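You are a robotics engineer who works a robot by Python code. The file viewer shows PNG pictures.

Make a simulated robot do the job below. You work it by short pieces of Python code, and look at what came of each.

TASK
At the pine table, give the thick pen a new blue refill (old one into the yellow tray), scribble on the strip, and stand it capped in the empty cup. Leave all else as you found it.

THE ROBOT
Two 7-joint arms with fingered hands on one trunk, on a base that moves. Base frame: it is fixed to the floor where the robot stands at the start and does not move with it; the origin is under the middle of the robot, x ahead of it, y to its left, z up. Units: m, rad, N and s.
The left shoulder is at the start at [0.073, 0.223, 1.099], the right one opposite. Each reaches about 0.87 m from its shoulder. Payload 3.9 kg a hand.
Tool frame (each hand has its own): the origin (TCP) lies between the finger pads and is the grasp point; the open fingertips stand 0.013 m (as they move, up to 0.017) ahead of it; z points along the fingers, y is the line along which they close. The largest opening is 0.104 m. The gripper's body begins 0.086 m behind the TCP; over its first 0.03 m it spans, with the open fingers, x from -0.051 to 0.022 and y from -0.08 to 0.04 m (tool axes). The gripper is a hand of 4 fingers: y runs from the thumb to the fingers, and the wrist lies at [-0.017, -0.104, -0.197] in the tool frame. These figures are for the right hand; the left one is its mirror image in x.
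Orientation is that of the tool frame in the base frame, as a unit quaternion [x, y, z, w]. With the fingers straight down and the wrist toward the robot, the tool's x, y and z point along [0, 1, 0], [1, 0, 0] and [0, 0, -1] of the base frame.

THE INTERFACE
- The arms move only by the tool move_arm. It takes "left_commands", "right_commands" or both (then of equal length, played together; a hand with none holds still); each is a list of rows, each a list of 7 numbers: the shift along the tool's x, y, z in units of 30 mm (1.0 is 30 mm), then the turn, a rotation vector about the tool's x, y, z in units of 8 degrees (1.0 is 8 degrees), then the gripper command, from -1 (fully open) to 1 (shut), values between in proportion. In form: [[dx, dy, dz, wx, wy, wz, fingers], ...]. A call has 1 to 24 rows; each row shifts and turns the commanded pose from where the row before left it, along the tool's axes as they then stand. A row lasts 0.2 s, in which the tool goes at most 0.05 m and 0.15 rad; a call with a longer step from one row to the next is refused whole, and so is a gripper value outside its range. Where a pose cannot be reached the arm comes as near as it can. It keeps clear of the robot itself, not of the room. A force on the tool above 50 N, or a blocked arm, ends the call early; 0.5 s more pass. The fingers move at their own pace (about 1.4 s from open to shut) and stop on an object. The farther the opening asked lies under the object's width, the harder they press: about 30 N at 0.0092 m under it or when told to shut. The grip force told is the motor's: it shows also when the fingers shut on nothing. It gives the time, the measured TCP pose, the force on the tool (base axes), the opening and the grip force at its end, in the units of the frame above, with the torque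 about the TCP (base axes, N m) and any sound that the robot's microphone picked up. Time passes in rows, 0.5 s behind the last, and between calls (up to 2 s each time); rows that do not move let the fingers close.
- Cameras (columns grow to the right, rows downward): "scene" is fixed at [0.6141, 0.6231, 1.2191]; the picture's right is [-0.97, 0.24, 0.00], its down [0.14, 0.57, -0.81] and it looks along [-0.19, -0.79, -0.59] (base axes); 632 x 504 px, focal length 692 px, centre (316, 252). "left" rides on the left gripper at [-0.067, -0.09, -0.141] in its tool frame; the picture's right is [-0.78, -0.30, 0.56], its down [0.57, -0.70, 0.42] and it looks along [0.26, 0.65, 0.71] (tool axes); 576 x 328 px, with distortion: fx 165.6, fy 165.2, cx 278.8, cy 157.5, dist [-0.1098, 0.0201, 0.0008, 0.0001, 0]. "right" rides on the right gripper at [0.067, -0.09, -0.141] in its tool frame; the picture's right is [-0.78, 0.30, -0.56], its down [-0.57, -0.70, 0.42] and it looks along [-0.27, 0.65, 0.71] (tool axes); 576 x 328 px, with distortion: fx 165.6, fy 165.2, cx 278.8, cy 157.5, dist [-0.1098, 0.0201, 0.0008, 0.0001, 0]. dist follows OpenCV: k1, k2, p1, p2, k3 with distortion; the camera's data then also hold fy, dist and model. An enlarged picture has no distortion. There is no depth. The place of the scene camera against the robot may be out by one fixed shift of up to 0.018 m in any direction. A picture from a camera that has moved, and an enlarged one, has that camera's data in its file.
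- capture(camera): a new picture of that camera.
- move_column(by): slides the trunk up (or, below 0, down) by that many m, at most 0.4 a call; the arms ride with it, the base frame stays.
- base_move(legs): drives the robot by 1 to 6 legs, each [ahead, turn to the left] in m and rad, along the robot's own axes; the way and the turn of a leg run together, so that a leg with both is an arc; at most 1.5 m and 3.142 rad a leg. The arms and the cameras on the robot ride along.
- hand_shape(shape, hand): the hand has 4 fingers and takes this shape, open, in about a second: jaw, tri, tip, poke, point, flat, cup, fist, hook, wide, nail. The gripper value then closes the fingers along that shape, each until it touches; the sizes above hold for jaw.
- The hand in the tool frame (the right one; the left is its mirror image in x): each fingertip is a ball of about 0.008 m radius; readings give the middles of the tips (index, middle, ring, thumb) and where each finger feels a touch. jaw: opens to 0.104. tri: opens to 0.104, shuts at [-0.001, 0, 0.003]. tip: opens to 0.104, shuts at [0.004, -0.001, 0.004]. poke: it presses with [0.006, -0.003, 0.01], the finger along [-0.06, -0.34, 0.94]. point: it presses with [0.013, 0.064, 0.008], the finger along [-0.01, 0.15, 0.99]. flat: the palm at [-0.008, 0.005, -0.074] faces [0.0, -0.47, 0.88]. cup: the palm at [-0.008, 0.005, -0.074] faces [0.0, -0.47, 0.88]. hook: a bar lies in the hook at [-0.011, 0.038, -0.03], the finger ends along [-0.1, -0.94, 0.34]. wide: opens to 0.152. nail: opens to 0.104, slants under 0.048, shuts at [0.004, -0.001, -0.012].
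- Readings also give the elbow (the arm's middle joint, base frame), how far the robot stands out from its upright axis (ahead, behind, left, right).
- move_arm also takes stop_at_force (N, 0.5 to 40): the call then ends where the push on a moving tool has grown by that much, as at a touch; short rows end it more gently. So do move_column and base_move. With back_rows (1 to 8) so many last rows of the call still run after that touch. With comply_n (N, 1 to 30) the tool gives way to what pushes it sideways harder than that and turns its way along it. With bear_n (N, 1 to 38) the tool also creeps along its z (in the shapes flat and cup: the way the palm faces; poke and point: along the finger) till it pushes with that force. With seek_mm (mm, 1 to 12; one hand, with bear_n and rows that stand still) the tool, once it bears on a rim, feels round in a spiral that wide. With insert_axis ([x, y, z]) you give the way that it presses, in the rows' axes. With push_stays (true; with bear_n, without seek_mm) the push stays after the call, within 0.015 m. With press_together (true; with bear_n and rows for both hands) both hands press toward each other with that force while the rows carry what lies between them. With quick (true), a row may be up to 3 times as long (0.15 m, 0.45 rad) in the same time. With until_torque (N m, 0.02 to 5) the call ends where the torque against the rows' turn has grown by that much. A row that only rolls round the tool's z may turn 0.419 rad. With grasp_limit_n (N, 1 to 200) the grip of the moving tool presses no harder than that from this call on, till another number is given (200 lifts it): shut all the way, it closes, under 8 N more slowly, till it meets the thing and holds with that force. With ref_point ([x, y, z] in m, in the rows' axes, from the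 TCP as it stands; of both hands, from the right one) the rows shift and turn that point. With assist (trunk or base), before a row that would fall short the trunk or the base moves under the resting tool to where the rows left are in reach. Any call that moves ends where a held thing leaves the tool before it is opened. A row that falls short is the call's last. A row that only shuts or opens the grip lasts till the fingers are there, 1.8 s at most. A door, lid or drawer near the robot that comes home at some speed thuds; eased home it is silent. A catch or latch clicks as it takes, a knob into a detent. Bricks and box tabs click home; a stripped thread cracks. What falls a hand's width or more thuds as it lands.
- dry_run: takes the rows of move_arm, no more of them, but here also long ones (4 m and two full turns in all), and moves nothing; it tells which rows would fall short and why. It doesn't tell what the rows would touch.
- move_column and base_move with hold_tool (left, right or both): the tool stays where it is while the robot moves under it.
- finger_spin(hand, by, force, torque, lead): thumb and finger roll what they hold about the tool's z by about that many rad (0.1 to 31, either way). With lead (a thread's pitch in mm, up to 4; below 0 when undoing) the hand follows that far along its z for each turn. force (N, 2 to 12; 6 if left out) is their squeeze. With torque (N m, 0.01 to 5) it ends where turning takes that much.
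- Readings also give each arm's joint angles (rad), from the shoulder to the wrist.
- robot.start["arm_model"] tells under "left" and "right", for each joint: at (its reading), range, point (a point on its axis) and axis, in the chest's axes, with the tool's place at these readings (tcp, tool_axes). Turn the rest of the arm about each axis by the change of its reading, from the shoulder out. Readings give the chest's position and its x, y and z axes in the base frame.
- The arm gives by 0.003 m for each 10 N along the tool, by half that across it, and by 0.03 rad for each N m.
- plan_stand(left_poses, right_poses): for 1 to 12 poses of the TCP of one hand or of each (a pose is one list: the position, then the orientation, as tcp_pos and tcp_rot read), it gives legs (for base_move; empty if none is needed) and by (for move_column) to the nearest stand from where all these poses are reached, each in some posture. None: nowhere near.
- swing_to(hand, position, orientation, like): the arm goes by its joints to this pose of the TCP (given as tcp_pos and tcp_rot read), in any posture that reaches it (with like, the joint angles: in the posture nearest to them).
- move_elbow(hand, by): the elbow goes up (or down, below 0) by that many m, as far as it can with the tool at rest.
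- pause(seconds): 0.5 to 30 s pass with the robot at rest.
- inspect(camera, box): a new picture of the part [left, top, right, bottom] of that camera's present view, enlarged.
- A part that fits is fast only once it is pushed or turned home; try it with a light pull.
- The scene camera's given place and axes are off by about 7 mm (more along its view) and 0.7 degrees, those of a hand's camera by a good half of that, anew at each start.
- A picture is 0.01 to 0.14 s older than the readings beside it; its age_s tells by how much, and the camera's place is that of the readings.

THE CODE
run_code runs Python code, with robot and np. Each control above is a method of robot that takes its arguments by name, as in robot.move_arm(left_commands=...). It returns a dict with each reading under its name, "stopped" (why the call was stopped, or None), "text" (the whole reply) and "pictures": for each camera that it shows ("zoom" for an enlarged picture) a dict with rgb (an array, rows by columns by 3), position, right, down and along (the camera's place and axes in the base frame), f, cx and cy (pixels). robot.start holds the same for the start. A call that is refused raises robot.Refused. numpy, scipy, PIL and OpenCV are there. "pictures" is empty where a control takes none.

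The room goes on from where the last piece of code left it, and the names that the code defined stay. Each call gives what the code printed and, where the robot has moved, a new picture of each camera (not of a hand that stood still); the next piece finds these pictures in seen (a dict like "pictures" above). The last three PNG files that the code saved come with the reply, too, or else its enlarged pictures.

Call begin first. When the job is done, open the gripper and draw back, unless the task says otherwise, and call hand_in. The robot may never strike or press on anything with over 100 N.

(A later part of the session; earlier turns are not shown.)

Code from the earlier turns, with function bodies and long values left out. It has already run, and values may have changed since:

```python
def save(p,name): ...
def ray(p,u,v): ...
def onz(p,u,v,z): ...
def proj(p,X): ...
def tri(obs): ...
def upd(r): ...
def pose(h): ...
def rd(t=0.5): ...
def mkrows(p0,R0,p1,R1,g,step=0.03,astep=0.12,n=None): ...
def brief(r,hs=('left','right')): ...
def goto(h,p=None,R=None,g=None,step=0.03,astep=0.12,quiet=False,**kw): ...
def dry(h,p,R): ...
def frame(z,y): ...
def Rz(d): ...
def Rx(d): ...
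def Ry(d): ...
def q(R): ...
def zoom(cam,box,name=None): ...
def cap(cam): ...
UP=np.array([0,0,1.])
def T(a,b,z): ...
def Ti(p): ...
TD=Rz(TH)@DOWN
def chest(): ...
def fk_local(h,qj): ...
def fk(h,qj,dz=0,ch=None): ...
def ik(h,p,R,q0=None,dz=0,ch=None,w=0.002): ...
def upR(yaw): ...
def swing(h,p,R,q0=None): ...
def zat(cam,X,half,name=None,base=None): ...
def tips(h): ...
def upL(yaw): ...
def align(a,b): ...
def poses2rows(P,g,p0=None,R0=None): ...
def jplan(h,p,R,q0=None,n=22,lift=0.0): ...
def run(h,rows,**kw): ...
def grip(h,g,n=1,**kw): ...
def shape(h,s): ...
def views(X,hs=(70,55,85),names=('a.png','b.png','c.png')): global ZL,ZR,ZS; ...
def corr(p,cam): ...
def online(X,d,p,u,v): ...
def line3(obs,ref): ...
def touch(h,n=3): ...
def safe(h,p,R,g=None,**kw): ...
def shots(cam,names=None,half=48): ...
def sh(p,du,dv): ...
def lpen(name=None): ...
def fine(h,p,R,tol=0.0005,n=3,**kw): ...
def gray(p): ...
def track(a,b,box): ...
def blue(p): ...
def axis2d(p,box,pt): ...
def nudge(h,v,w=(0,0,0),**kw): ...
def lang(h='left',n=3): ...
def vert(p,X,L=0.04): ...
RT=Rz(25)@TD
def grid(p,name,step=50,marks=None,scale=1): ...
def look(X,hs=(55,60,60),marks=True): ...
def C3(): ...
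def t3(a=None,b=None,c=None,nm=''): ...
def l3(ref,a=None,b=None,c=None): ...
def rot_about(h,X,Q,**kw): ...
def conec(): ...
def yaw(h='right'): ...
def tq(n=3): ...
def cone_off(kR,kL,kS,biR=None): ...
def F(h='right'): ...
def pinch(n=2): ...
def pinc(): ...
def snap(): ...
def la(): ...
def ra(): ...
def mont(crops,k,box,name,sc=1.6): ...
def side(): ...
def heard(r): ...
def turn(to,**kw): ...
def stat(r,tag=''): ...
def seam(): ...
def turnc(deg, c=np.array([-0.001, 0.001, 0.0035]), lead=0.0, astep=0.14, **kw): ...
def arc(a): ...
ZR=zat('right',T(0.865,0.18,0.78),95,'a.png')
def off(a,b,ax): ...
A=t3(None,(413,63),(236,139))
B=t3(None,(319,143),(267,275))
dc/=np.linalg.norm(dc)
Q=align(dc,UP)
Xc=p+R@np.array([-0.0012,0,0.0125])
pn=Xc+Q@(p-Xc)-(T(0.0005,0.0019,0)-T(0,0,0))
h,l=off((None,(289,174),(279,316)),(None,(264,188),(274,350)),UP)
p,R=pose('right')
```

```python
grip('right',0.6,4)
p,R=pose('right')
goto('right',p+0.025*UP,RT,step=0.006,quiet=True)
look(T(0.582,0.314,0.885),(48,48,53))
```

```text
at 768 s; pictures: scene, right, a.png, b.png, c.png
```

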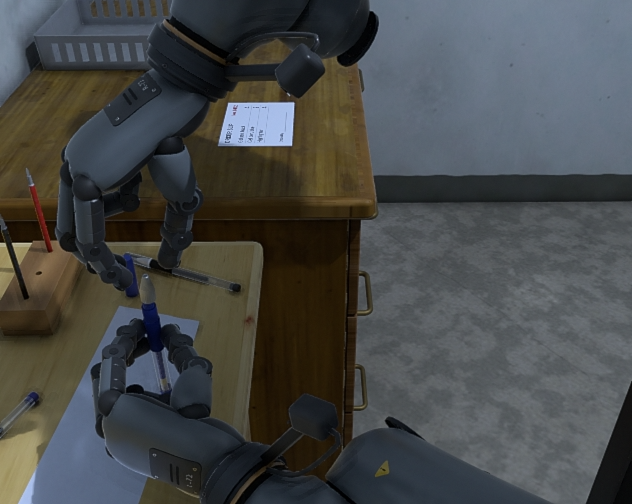

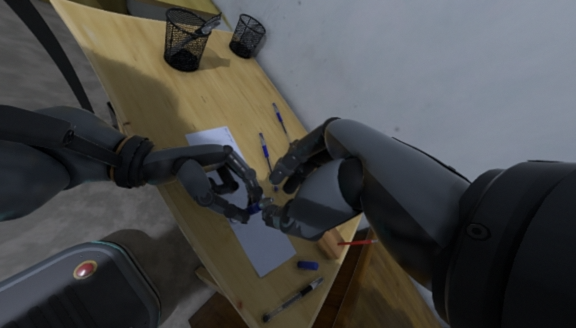

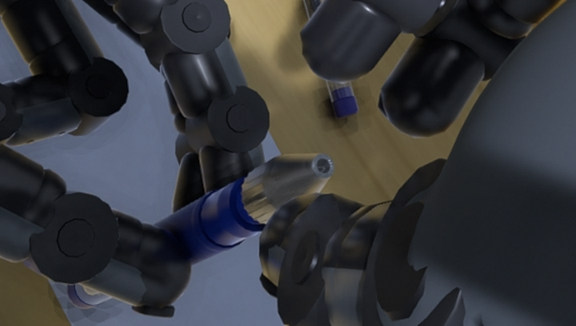

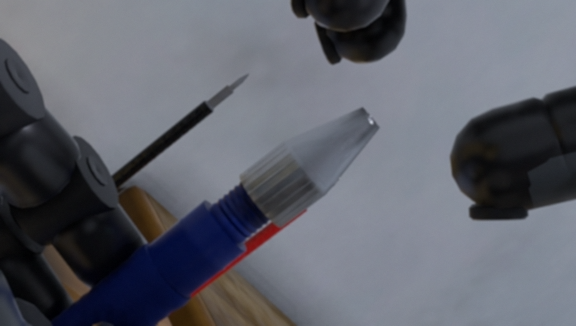

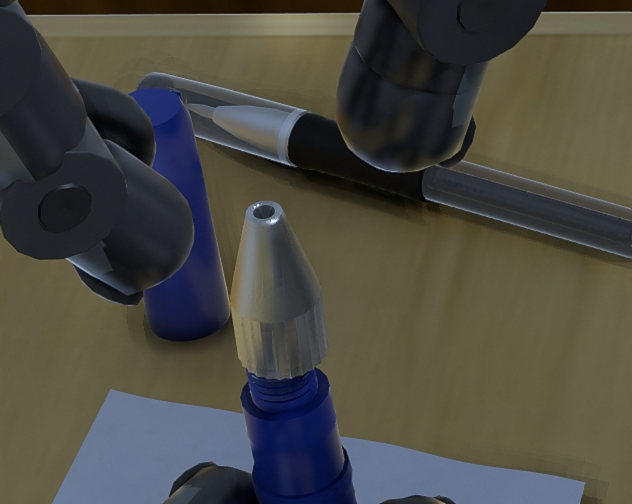

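```python
from PIL import Image
def crop(Z,box,k,name):
    im=Image.fromarray(np.array(Z['rgb']).astype('uint8')).crop(box);im=im.resize((im.width*k,im.height*k),Image.BICUBIC)
    a=np.clip((np.array(im)/255.)**0.7*255,0,255).astype('uint8');Image.fromarray(a).save(name)
Z1=zat('left',T(0.582,0.318,0.885),48);Z2=zat('scene',T(0.582,0.318,0.885),53)
crop(Z1,(160,80,400,280),3,'a.png');crop(Z2,(180,170,400,450),3,'b.png');crop(ZR,(170,120,370,280),4,'c.png')
```

```text
at 768 s; pictures: a.png, b.png, c.png
```

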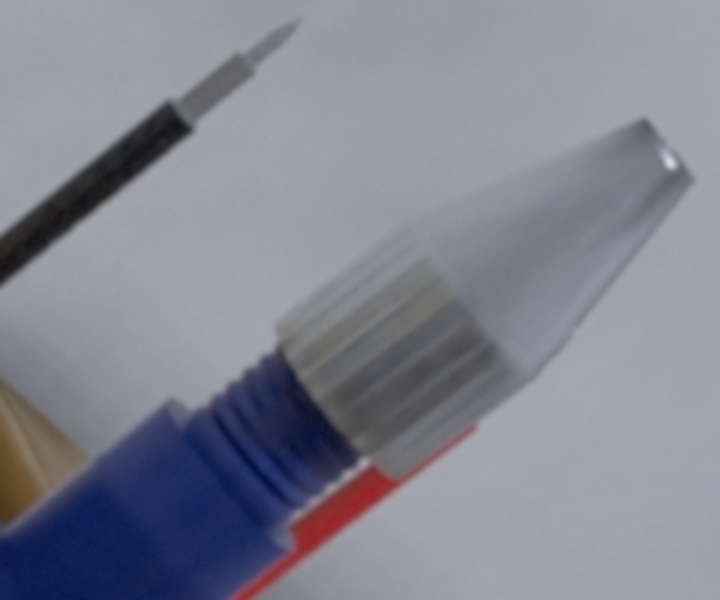

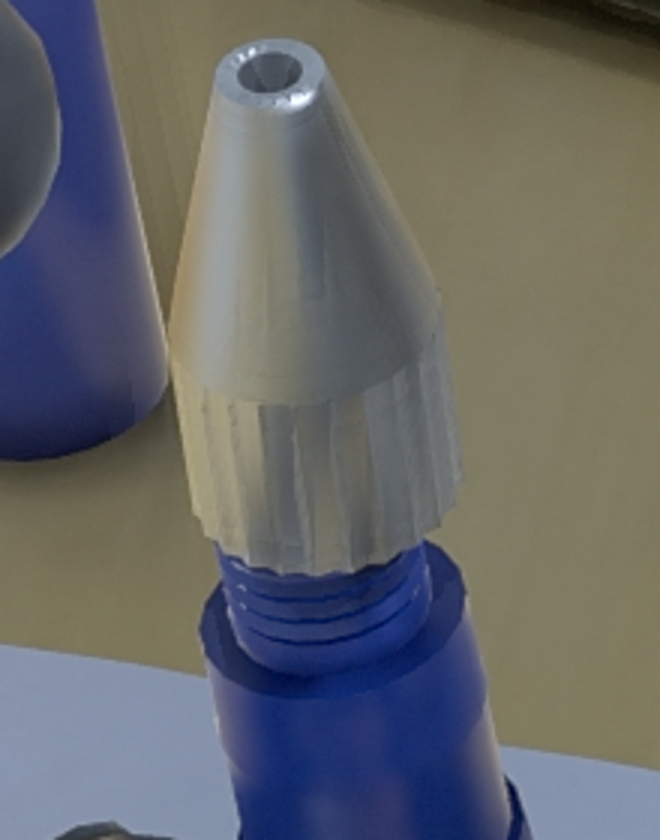

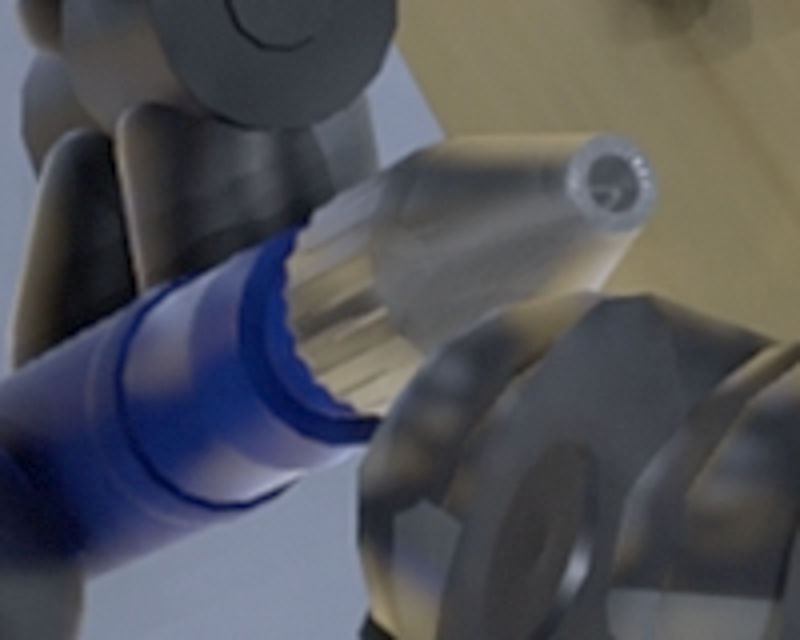

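```python
Xct=t3((322,165),(371,118),(264,210),'cone top')
Xcm=t3((270,195),(260,203),(283,352),'cone mouth')
t3((338,45),None,(141,240),'index');t3((420,97),(370,28),(103,130),'middle');t3((305,245),(497,165),(394,115),'thumb')
r=rd();print(r['right_fingertips'],r['right_joint angles'])
print(yaw())
```

```text
cone top [0.5809 0.3159 0.8999] res [1.7 1.9 0.4] in right [-1.1  0.  14. ]
cone mouth [0.5821 0.3145 0.8759] res [1.8 1.9 0.9] in right [-2.7  0.5 38. ]
index [0.5925 0.3317 0.9079] res [0.7 0.7] in right [ 8.3 17.2  6. ]
middle [0.6003 0.314  0.9112] res [0.6 1.  0.6] in right [-11.1  16.9   2.8]
thumb [0.5632 0.3095 0.9096] res [2.6 2.2 0.5] in right [  0.3 -18.8   4.3]
[[0.0086, 0.0182, 0.0039], [-0.0112, 0.0177, 0.0042], [-0.0306, -0.0075, -0.0541], [-0.0002, -0.0189, 0.0028]] [0.902, 0.841, -1.522, 2.227, 0.264, -1.206, 1.403]
24.640252226582028
at 768 s; pictures: scene
```

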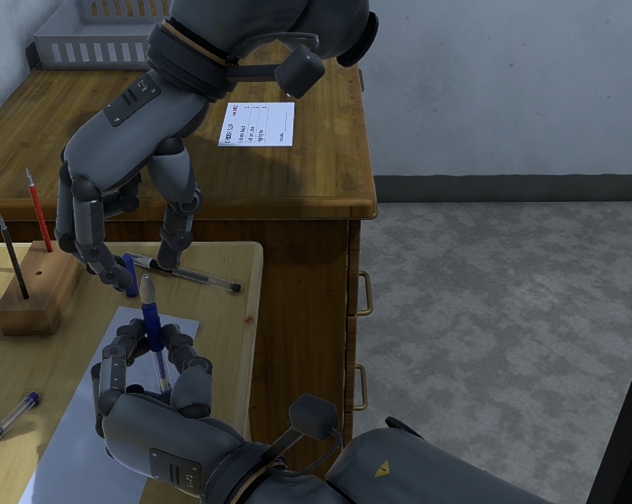

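```python
p,R=pose('right')
goto('right',p+R@np.array([-0.0007,0,0.0275]),RT,step=0.005,quiet=True)
r=grip('right',1.0,1,grasp_limit_n=4);r=grip('right',1.0,3)
touch('right',3);print(Ti(pose('right')[0]),la())
def sm(name='a.png'):
    Z1=zat('left',T(0.582,0.318,0.885),48);crop(Z1,(160,80,400,280),3,name);return Z1
sm();Z2=zat('scene',T(0.582,0.318,0.885),53,'b.png')
```

```text
index tip [7.5 8.8 4. ] touch-tip [-4.4 -3.8  0.2] ang 3.0
  middle tip [-10.9   9.7   3.9] touch-tip [ 4.9 -3.7  0.2] ang 3.0
  thumb tip [  0.  -11.    2.8] touch-tip [-1.   6.9  0.1] ang 1.0
  gap 0.0037 gf 2.7 F [-0.16, -0.24, -0.07]
[0.5816 0.316  0.8868] [-1.  5. -9.]
at 774 s; pictures: scene, right, a.png, b.png
```

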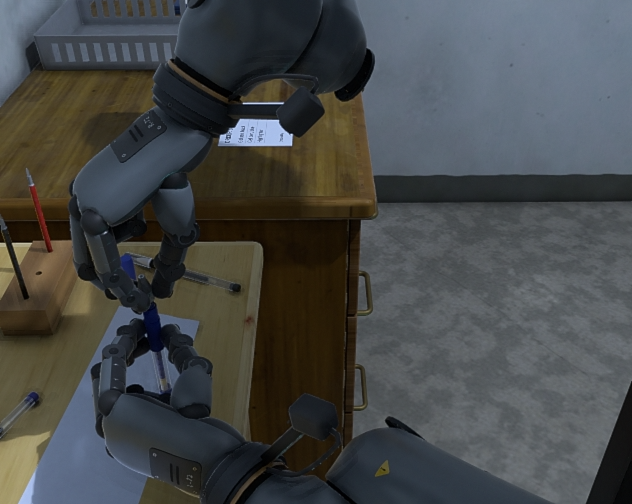

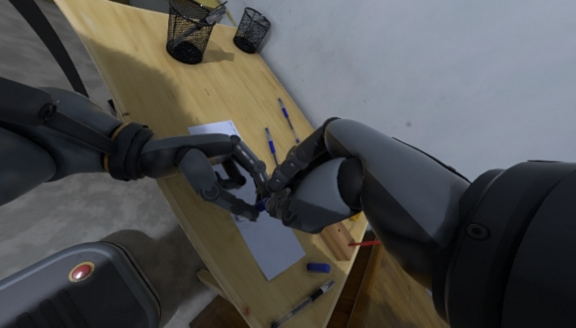

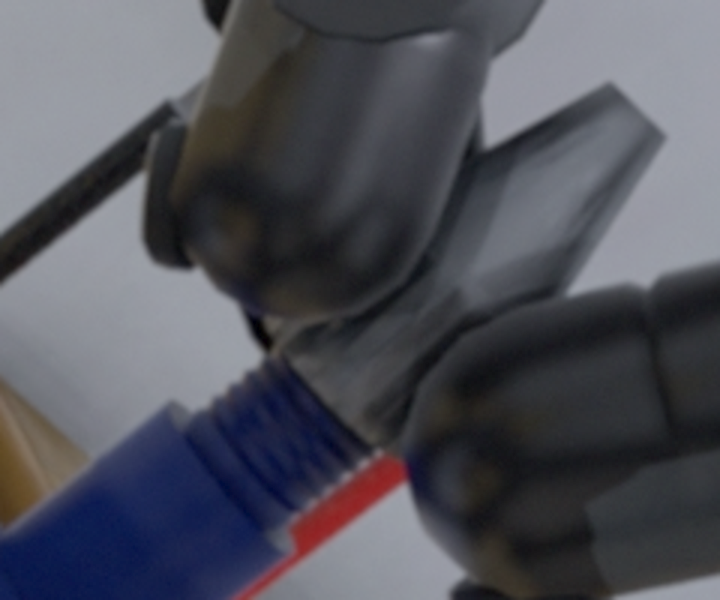

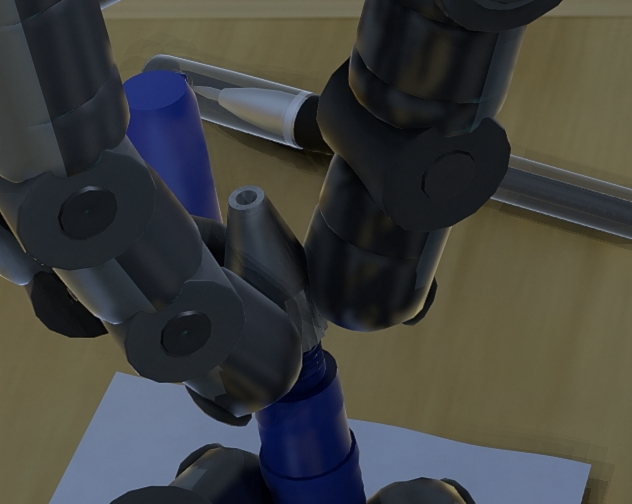

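```python
ZL=zat('left',T(0.582,0.318,0.885),48);ZS=Z2;ZR=zat('right',T(0.582,0.318,0.885),48,'c.png')
def c2l(u,v): return (160+u/3,80+v/3)
A=t3(None,c2l(637,110),(246,196),'top');B=t3(None,c2l(232,472),(297,370),'shoulder');C=t3(None,c2l(330,400),(283,330),'cone mouth')
print((Ti(A-B)*1000).round(1),(Ti(C-B)*1000).round(1))
d=A-B;d[2]=0
nudge('right',-d*0.25);print(Ti(pose('right')[0]))
sm();Z2=zat('scene',T(0.582,0.318,0.885),53,'b.png')
```

```text
top [0.5834 0.3191 0.9009] res [0.6 0.6] in right [  2.2   3.  -14.1]
shoulder [0.5814 0.3177 0.8705] res [0.7 0.7] in right [ 1.7  0.4 16.3]
cone mouth [0.5822 0.3171 0.8773] res [0.3 0.3] in right [0.8 0.9 9.5]
[ 2.   1.4 30.4] [ 0.8 -0.6  6.7]
[0.5816 0.316  0.8868]
at 774 s; pictures: scene, c.png, a.png, b.png
```

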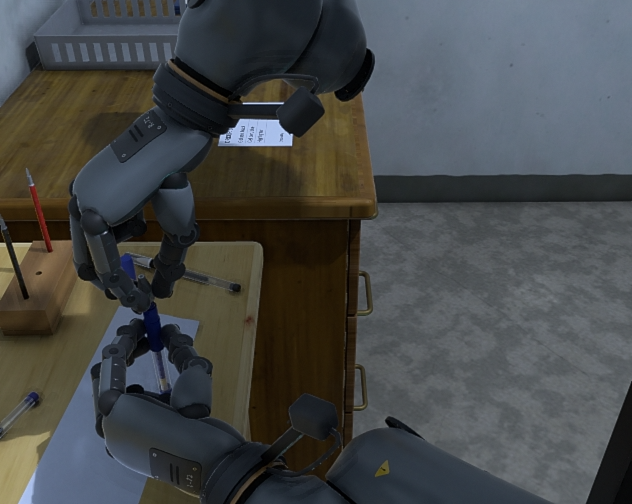

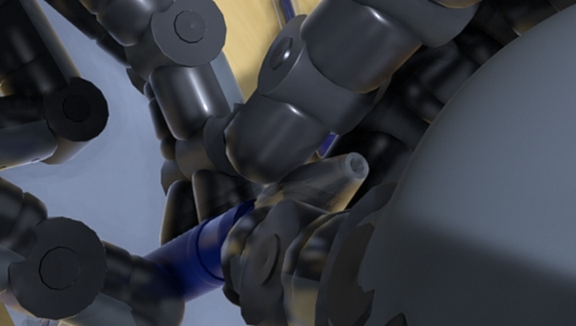

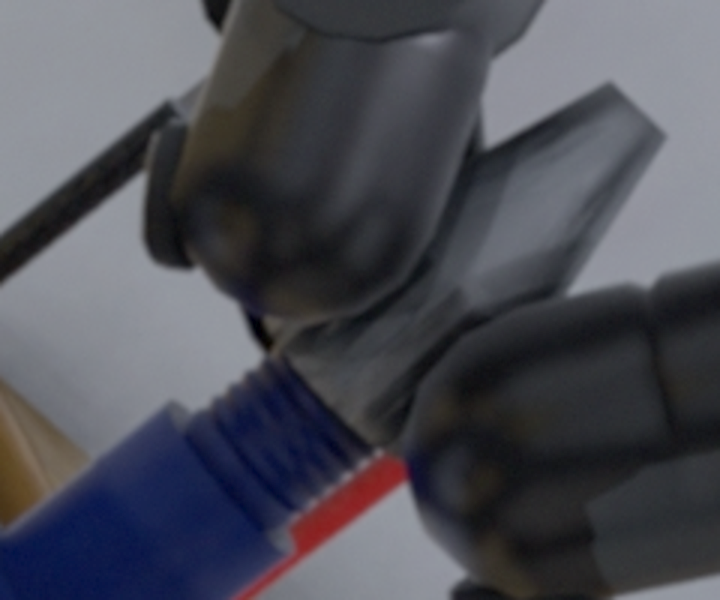

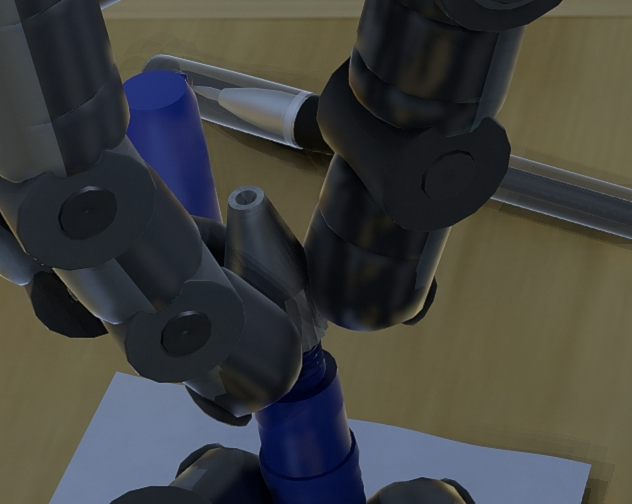

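```python
z0=pose('right')[0][2]
r=turnc(55,bear_n=1.5,astep=0.1);print(r['stopped'],heard(r),[l for l in r['text'].split('\n') if 'bear' in l or 'crept' in l or 'push' in l])
print(yaw(),Ti(conec()),(pose('right')[0][2]-z0)*1000);touch('right',2);print(la())
sm();Z2=zat('scene',T(0.582,0.318,0.885),53,'b.png')
```

```text
None [] []
80.2877952848017 [0.5837 0.3161 0.8779] -4.9000000000000155
  index tip [6.8 9.8 4.5] touch-tip [-3.4 -6.4 -1.8] ang -16.0
  middle tip [-11.5   8.7   4.1] touch-tip [ 5.7 -2.7 -0.4] ang -9.0
  thumb tip [  0.2 -10.1   2.9] touch-tip [-1.2  6.1 -0.3] ang -3.0
  gap 0.0041 gf 3.4 F [-0.29, -0.54, 0.14]
[ 1.  5. -1.]
at 777 s; pictures: scene, right, a.png, b.png
```

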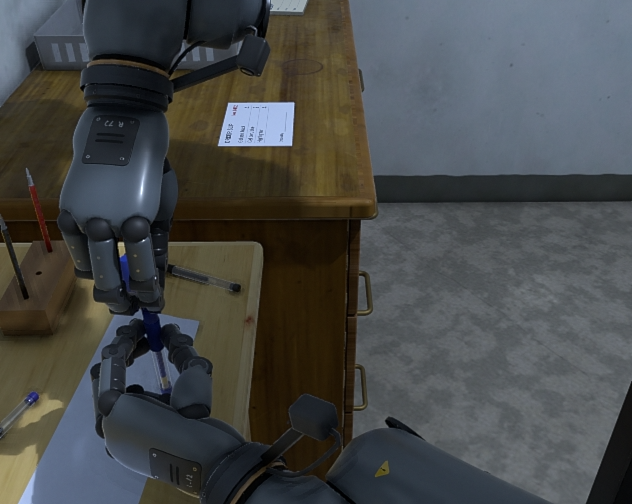

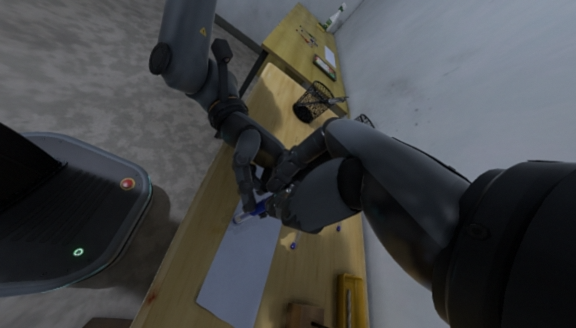

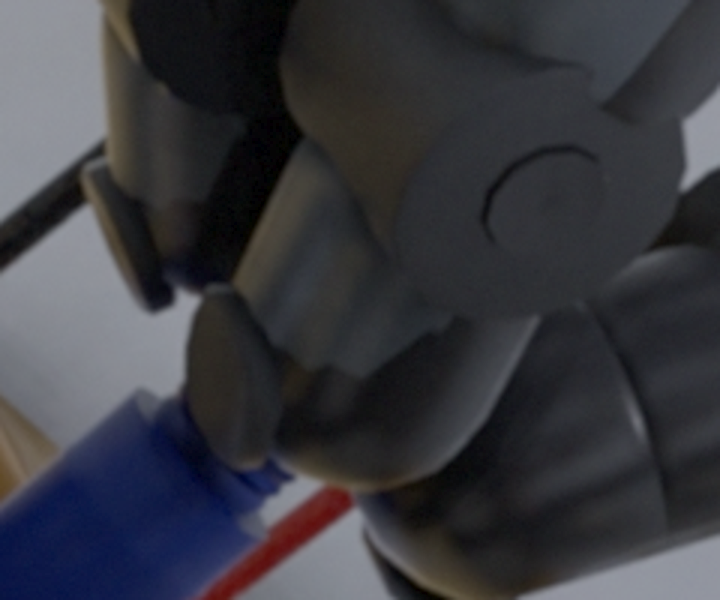

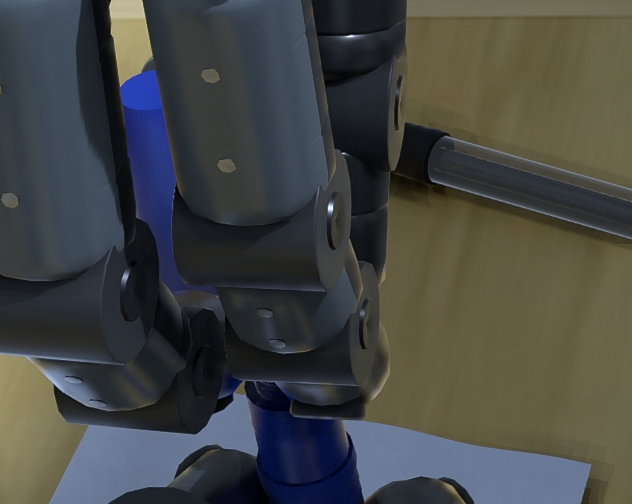

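```python
grip('right',0.6,3)
p,R=pose('right')
goto('right',p+0.03*UP,R,step=0.008,quiet=True)
sm();Z2=zat('scene',T(0.582,0.318,0.885),53,'b.png');ZR=zat('right',T(0.582,0.318,0.885),48,'c.png')
```

```text
at 780 s; pictures: scene, right, a.png, b.png, c.png
```

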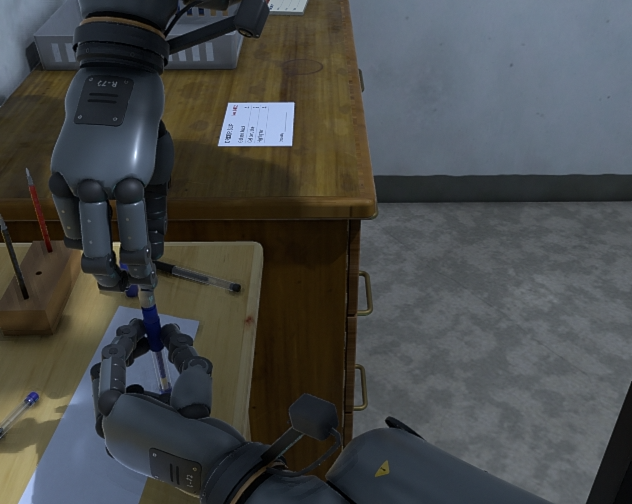

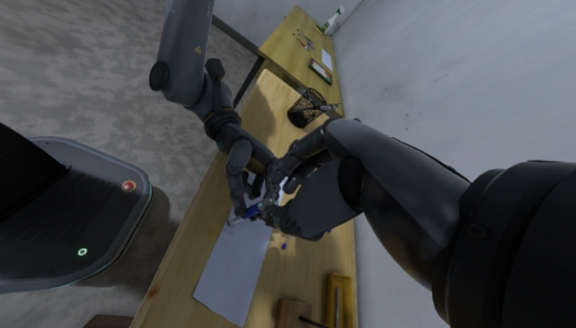

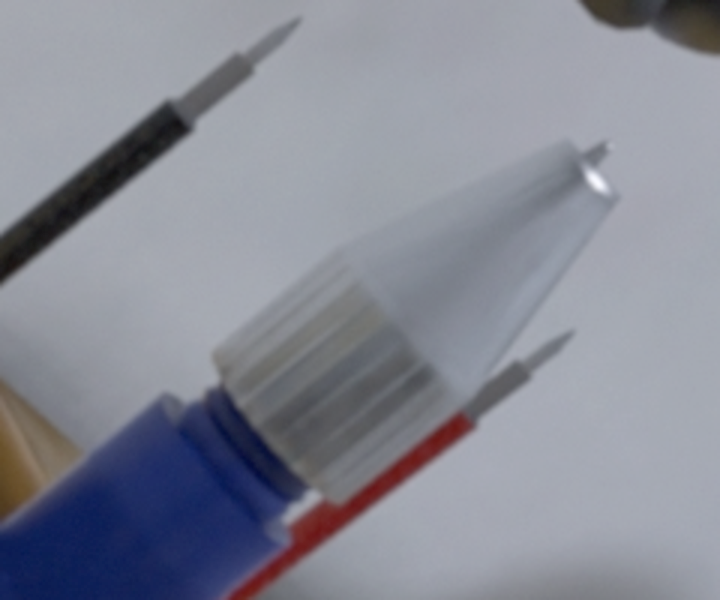

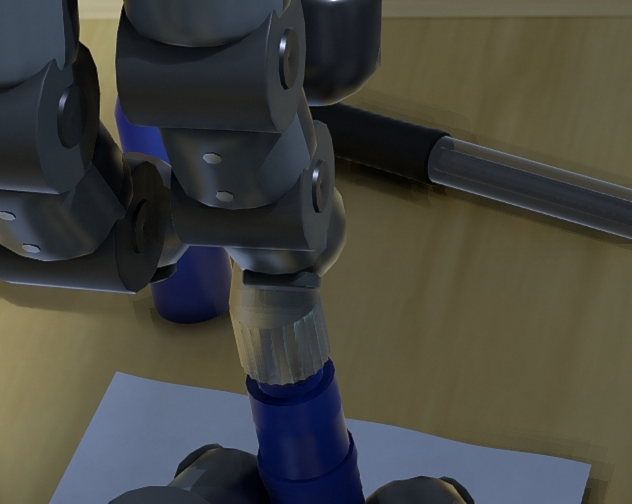

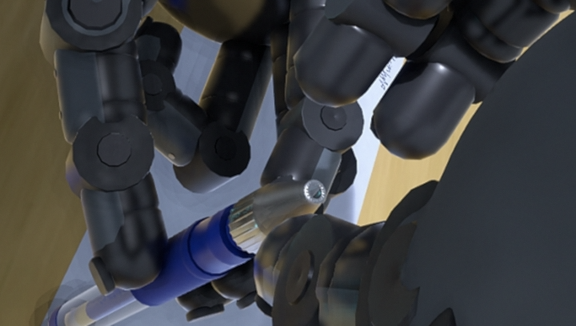

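```python
AX=np.array([0.5825,0.3152])
def tcp_for(yw,zc,ax=None,c=np.array([-0.0015,0.001,0.004])):
    ax=AX if ax is None else ax
    R=Rz(yw)@TD;return T(ax[0],ax[1],zc)-R@c,R
p,R=tcp_for(135,0.879)
safe('right',p+0.028*UP,R,quiet=True)
goto('right',p,R,step=0.007,quiet=True);print(yaw(),Ti(conec()))
r=grip('right',1.0,1,grasp_limit_n=5);r=grip('right',1.0,3)
touch('right',2);print(la())
nudge('right',-0.0008*UP)
r=turnc(-135,lead=0.0012,astep=0.12);print(r['stopped'],heard(r))
print(yaw(),Ti(conec()));touch('right',2);print(la())
sm();Z2=zat('scene',T(0.582,0.318,0.885),53,'b.png')
```

```text
135.182560995761 [0.5835 0.3157 0.8807]
  index tip [6.8 7.2 3.2] touch-tip [-4.6 -1.7  1.6] ang 42.0
  middle tip [-11.6   7.    3.8] touch-tip [ 6.  -1.6  1.4] ang 39.0
  thumb tip [  0.2 -11.3   2.1] touch-tip [-2.4  6.7  1.8] ang 15.0
  gap 0.003 gf 4.9 F [0.22, -0.2, 0.39]
[-4. -5. -3.]
None []
-0.20196793389638923 [0.5827 0.3142 0.8796]
  index tip [7.2 8.1 3.4] touch-tip [-4.4 -3.4  1.4] ang 22.0
  middle tip [-10.8   7.8   3.9] touch-tip [ 5.2 -4.   1.8] ang 24.0
  thumb tip [  0.  -10.1   3.5] touch-tip [-0.9  5.6  0.8] ang 9.0
  gap 0.0007 gf 4.1 F [0.97, 0.03, 1.23]
[ 5. -1.  1.]
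at 795 s; pictures: scene, right, a.png, b.png
```

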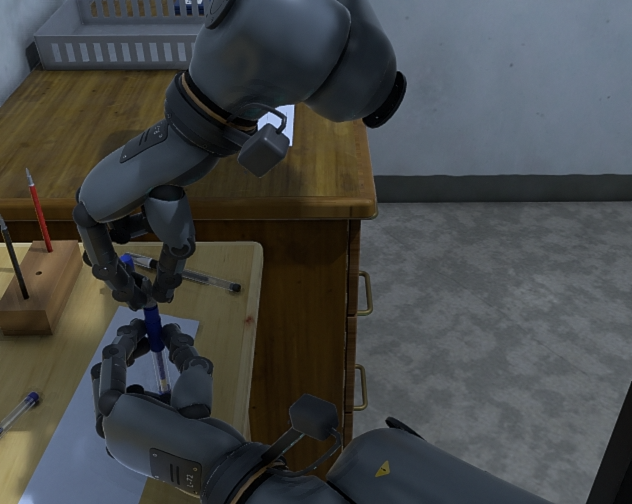

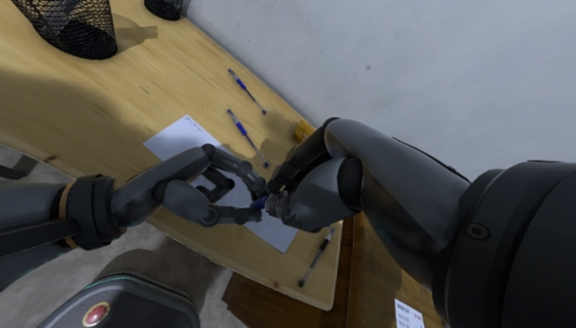

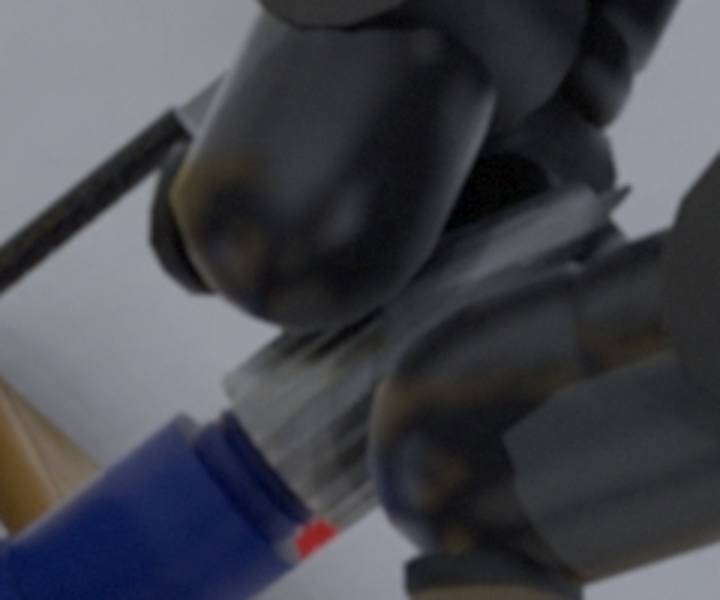

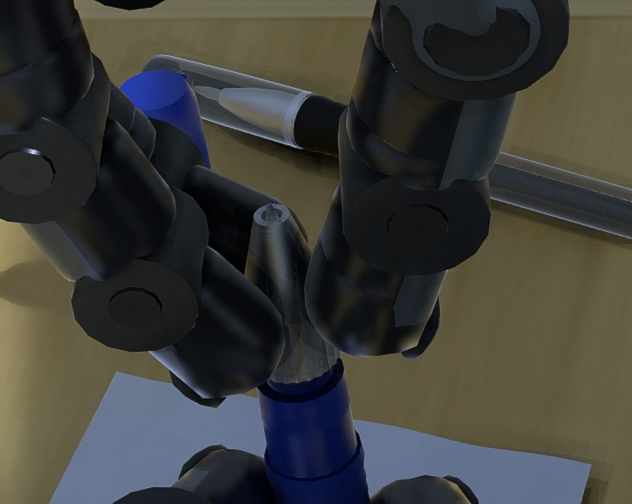

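```python
def stroke(zc,deg=135,f=5,y0=135):
    grip('right',0.62,2)
    p,R=tcp_for(y0,zc)
    turnc(y0-yaw(),astep=0.14)
    for k in range(3):
        e=p-pose('right')[0]
        if np.linalg.norm(e)<0.0011:break
        goto('right',p,R,quiet=True)
    c0=Ti(conec())
    grip('right',1.0,1,grasp_limit_n=f);grip('right',1.0,2)
    r=turnc(-deg,lead=0.0012,astep=0.12)
    print('stroke',c0,'->',Ti(conec()),'yaw',round(yaw()),r['stopped'],heard(r),'Tz',r['right_torque'][2],r['left_torque'][2]);touch('right',1);print('  left',la())
    return r
for k in range(3):
    r=stroke(0.8775-0.00045*k)
    if r['stopped']:break
sm();Z2=zat('scene',T(0.582,0.318,0.885),53,'b.png')
```

```text
stroke [0.5823 0.3154 0.8761] -> [0.583  0.3154 0.8774] yaw 0 None [] Tz 0.01 -0.03
  index tip [6.8 8.9 3. ] touch-tip [-2.5 -5.   0.2] ang 2.0
  middle tip [-10.5   5.7   4.3] touch-tip [ 3.1 -4.2  0.6] ang 8.0
  thumb tip [ -0.2 -10.7   2.4] touch-tip [-1.3  6.2 -0.5] ang -5.0
  gap 0.0025 gf 4.9 F [0.74, -0.19, -0.3]
  left [ 6.  4. -7.]
stroke [0.5817 0.3161 0.878 ] -> [0.5806 0.315  0.8786] yaw 0 None [] Tz 0.01 0.0
  index tip [6.5 6.6 4.2] touch-tip [-3.  -3.9  0.1] ang 1.0
  middle tip [-10.8   6.8   3.9] touch-tip [ 3.9 -3.9  1.5] ang 21.0
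  thumb tip [ -0.1 -11.4   3.5] touch-tip [0.5 6.2 0.5] ang 5.0
  gap 0.0023 gf 5.3 F [1.71, -0.53, 0.11]
  left [ 0.  5. -4.]
stroke [0.5835 0.316  0.8776] -> [0.582  0.3145 0.8776] yaw 0 None [] Tz 0.01 0.03
  index tip [7.9 9.  4. ] touch-tip [-3.2 -3.6  0. ] ang 0.0
  middle tip [-11.3   8.9   3.5] touch-tip [ 4.4 -3.7  1.7] ang 25.0
  thumb tip [  0.1 -10.2   3. ] touch-tip [-0.3  7.5  0.5] ang 4.0
  gap 0.0004 gf 5.2 F [0.97, 0.18, 0.29]
  left [  5. -10.   0.]
at 837 s; pictures: scene, right, a.png, b.png
```

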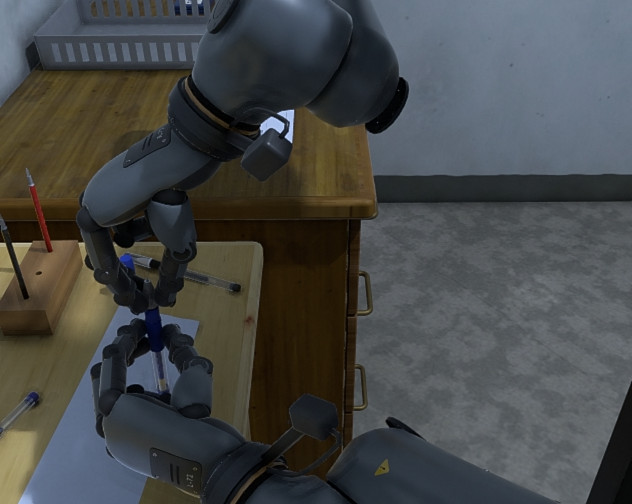

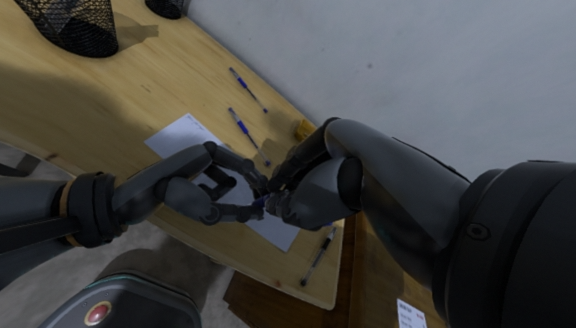

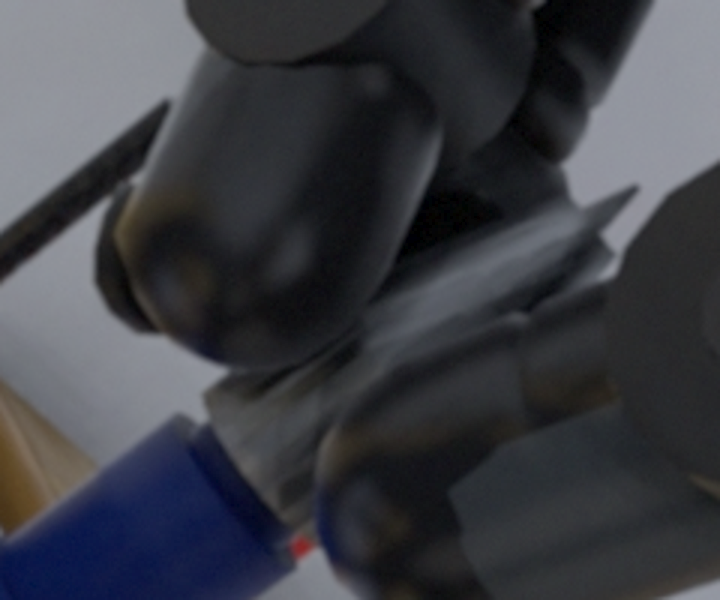

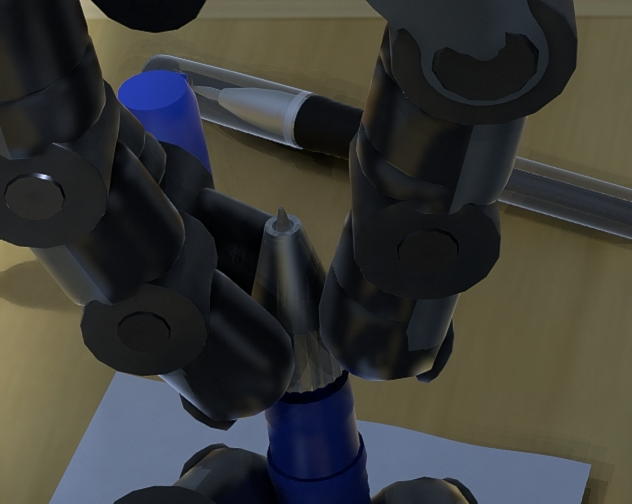

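```python
for k in range(3):
    r=stroke(0.8758-0.00045*k)
    if r['stopped']:break
grip('right',0.62,3)
sm();Z2=zat('scene',T(0.582,0.318,0.885),53,'b.png')
```

```text
stroke [0.5831 0.3138 0.8762] -> [0.5835 0.3145 0.876 ] yaw 0 None [] Tz -0.01 0.02
  index tip [8.1 9.  4.5] touch-tip [-4.2 -4.1  0.3] ang 4.0
  middle tip [-10.9   7.8   4.5] touch-tip [ 4.1 -4.1  1.1] ang 15.0
  thumb tip [ -0.5 -10.3   4.3] touch-tip [0.1 7.5 0. ] ang 0.0
  gap 0.0 gf 3.0 F [-0.07, 0.21, -0.21]
  left [-6. -5. -5.]
stroke [0.5818 0.3153 0.8744] -> [0.5819 0.3145 0.8741] yaw 0 None [] Tz 0.0 -0.04
  index tip [7.  6.7 3.4] touch-tip [-4.8 -3.5  1.8] ang 27.0
  middle tip [-11.4   7.5   3.7] touch-tip [ 4.  -3.7  0.5] ang 8.0
  thumb tip [  0.  -11.    3.6] touch-tip [-0.3  7.  -1.6] ang -13.0
  gap 0.0016 gf 5.2 F [1.78, -0.03, -0.39]
  left [-3.  1. -2.]
stroke [0.582  0.3149 0.8752] -> [0.5822 0.3136 0.8739] yaw 0 None [] Tz 0.05 -0.01
  index tip [6.9 8.5 2.9] touch-tip [-3.7 -5.1  1.7] ang 18.0
  middle tip [-11.1   4.9   3.7] touch-tip [ 4.2 -1.8  0.2] ang 6.0
  thumb tip [  0.5 -12.2   2.9] touch-tip [-0.1  7.2  0.6] ang 5.0
  gap 0.0017 gf 5.1 F [0.72, -0.39, 0.41]
  left [-4.  6. -3.]
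at 881 s; pictures: scene, right, a.png, b.png
```

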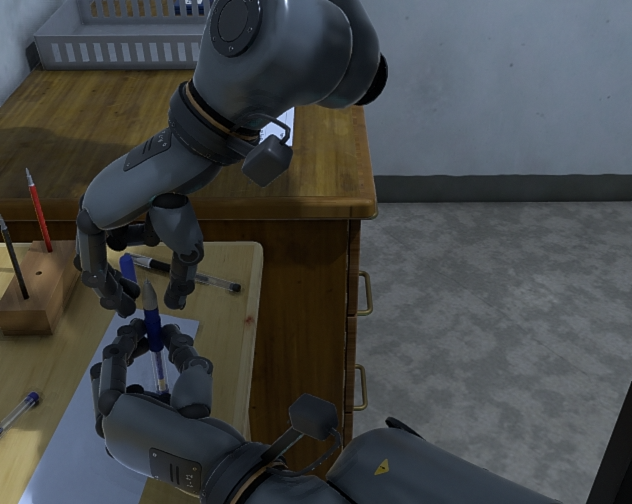

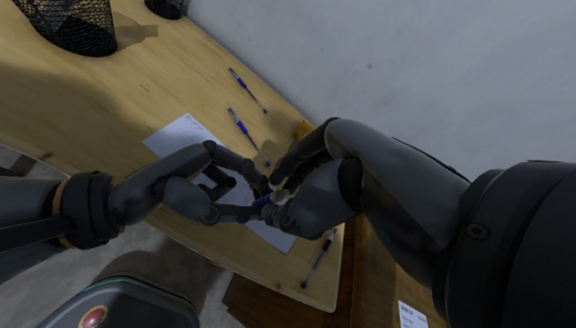

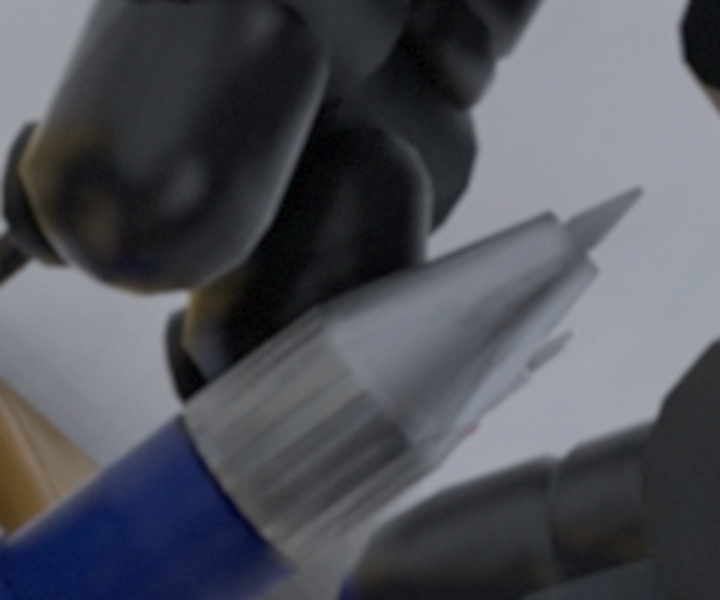

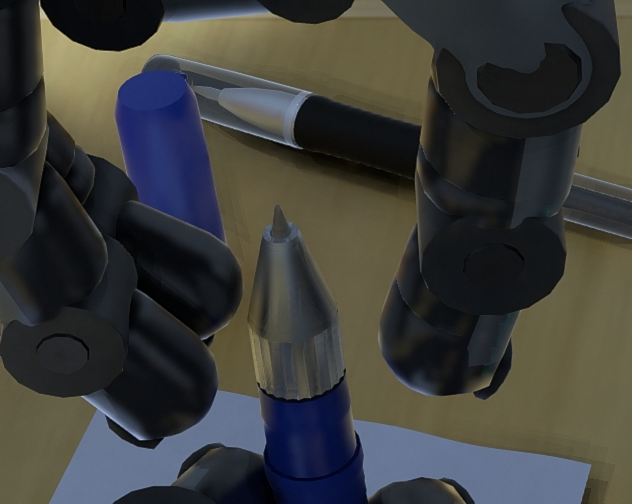

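```python
r=stroke(0.8752,f=6)
print([round(x,3) for x in (np.mean([rd()['right_torque'][2] for i in range(6)]),np.mean([rd()['left_torque'][2] for i in range(6)]))])
grip('right',0.62,3)
sm();Z2=zat('scene',T(0.582,0.318,0.885),53,'b.png')
```

```text
stroke [0.5823 0.3149 0.8766] -> [0.5814 0.313  0.878 ] yaw 0 None [] Tz 0.01 -0.01
  index tip [8.  9.2 4.4] touch-tip [-5.3 -3.8  0.8] ang 12.0
  middle tip [-10.4   8.8   4.6] touch-tip [ 4.8 -3.9  0.8] ang 12.0
  thumb tip [  0.  -10.3   3.1] touch-tip [0.5 7.3 0.8] ang 6.0
  gap 0.0015 gf 4.6 F [0.38, -0.06, -0.1]
  left [-4. -1. -3.]
[np.float64(0.017), np.float64(-0.023)]
at 902 s; pictures: scene, right, a.png, b.png
```

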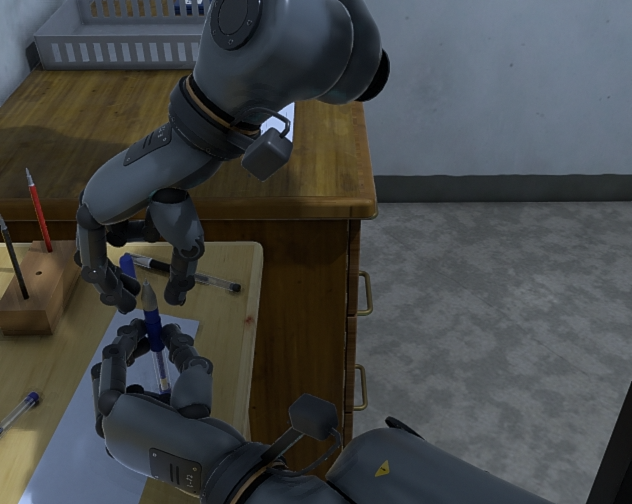

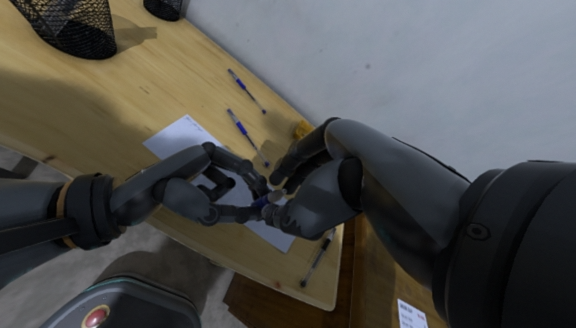

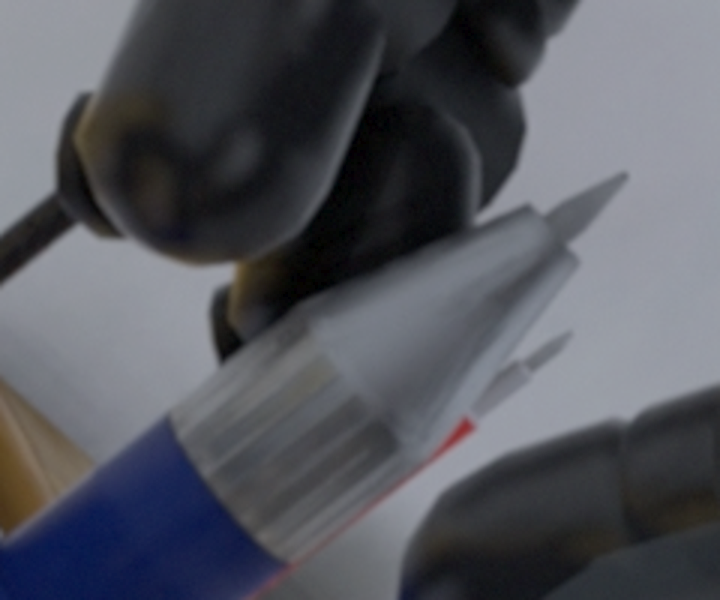

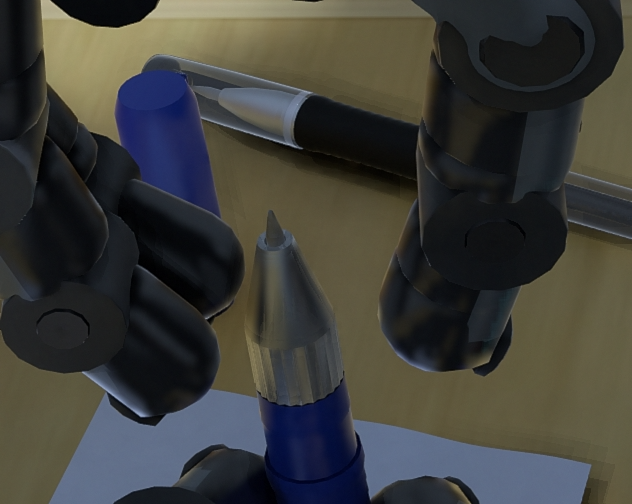

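```python
def tq(n=6):
    A=[]
    for i in range(n):
        r=rd();A.append([r['right_torque'][2],r['left_torque'][2]])
    return np.mean(A,0).round(3)
grip('left',1.0,1,grasp_limit_n=12)
p,R=tcp_for(75,0.8748)
turnc(75-yaw(),astep=0.14)
for k in range(4):
    e=p-pose('right')[0]
    if np.linalg.norm(e)<0.001:break
    goto('right',p,R,quiet=True)
print(Ti(conec()),tq())
grip('right',1.0,1,grasp_limit_n=7);grip('right',1.0,2)
touch('right',2);print(tq(),la())
for k in range(4):
    r=turnc(-15,astep=0.07);print(round(yaw()),tq(),heard(r),la());touch('right',1)
sm();Z2=zat('scene',T(0.582,0.318,0.885),53,'b.png')
```

```text
[0.5838 0.3155 0.8762] [0.    0.005]
  index tip [6.5 7.9 2.8] touch-tip [-5.7 -5.1  1.6] ang 17.0
  middle tip [-11.4  10.4   4.6] touch-tip [ 3.3 -5.  -1. ] ang -11.0
  thumb tip [ -0.3 -10.7   2.8] touch-tip [-2.8  6.4  0.4] ang 4.0
  gap 0.003 gf 4.5 F [-1.1, -0.35, 0.18]
[0.008 0.   ] [  3. -16.   0.]
60 [ 0.023 -0.008] [] [-5.  4.  1.]
  index tip [6.8 7.1 2.6] touch-tip [-5.2 -2.4  1.5] ang 32.0
  middle tip [-10.6  10.6   4.5] touch-tip [ 3.2 -5.1 -0.2] ang -2.0
  thumb tip [ -0.7 -10.1   3.3] touch-tip [-1.4  5.8  0.5] ang 5.0
  gap 0.0049 gf 3.0 F [0.05, -0.09, -0.71]
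45 [ 0.007 -0.03 ] [] [-9. -9.  5.]
  index tip [6.5 5.7 2.4] touch-tip [-4.7 -2.5  1.4] ang 29.0
  middle tip [-11.1   9.    3.6] touch-tip [ 3.6 -4.2  0.6] ang 8.0
  thumb tip [ -0.7 -10.1   3.3] touch-tip [0.1 7.  0.9] ang 7.0
  gap 0.0032 gf 5.1 F [-0.16, -0.06, -0.43]
30 [ 0.028 -0.027] [] [-5. -4.  9.]
  index tip [6.5 5.7 2.4] touch-tip [-4.7 -3.4  1.8] ang 28.0
  middle tip [-11.1   9.    3.6] touch-tip [ 3.9 -5.1  0.9] ang 10.0
  thumb tip [ -0.7 -10.1   3.3] touch-tip [-0.9  4.8  0.6] ang 7.0
  gap 0.0033 gf 5.2 F [0.51, 0.02, 0.84]
15 [ 0.028 -0.03 ] [] [-5. -6. -1.]
  index tip [7.1 7.  3.2] touch-tip [-5.8 -2.2  1.7] ang 38.0
  middle tip [-10.2  10.2   3.8] touch-tip [ 2.9 -4.4  1.3] ang 16.0
  thumb tip [ -0.1 -10.7   3.5] touch-tip [-2.3  6.8  0.1] ang 1.0
  gap 0.001 gf 4.9 F [-0.1, -0.12, 1.98]
at 935 s; pictures: scene, right, a.png, b.png
```

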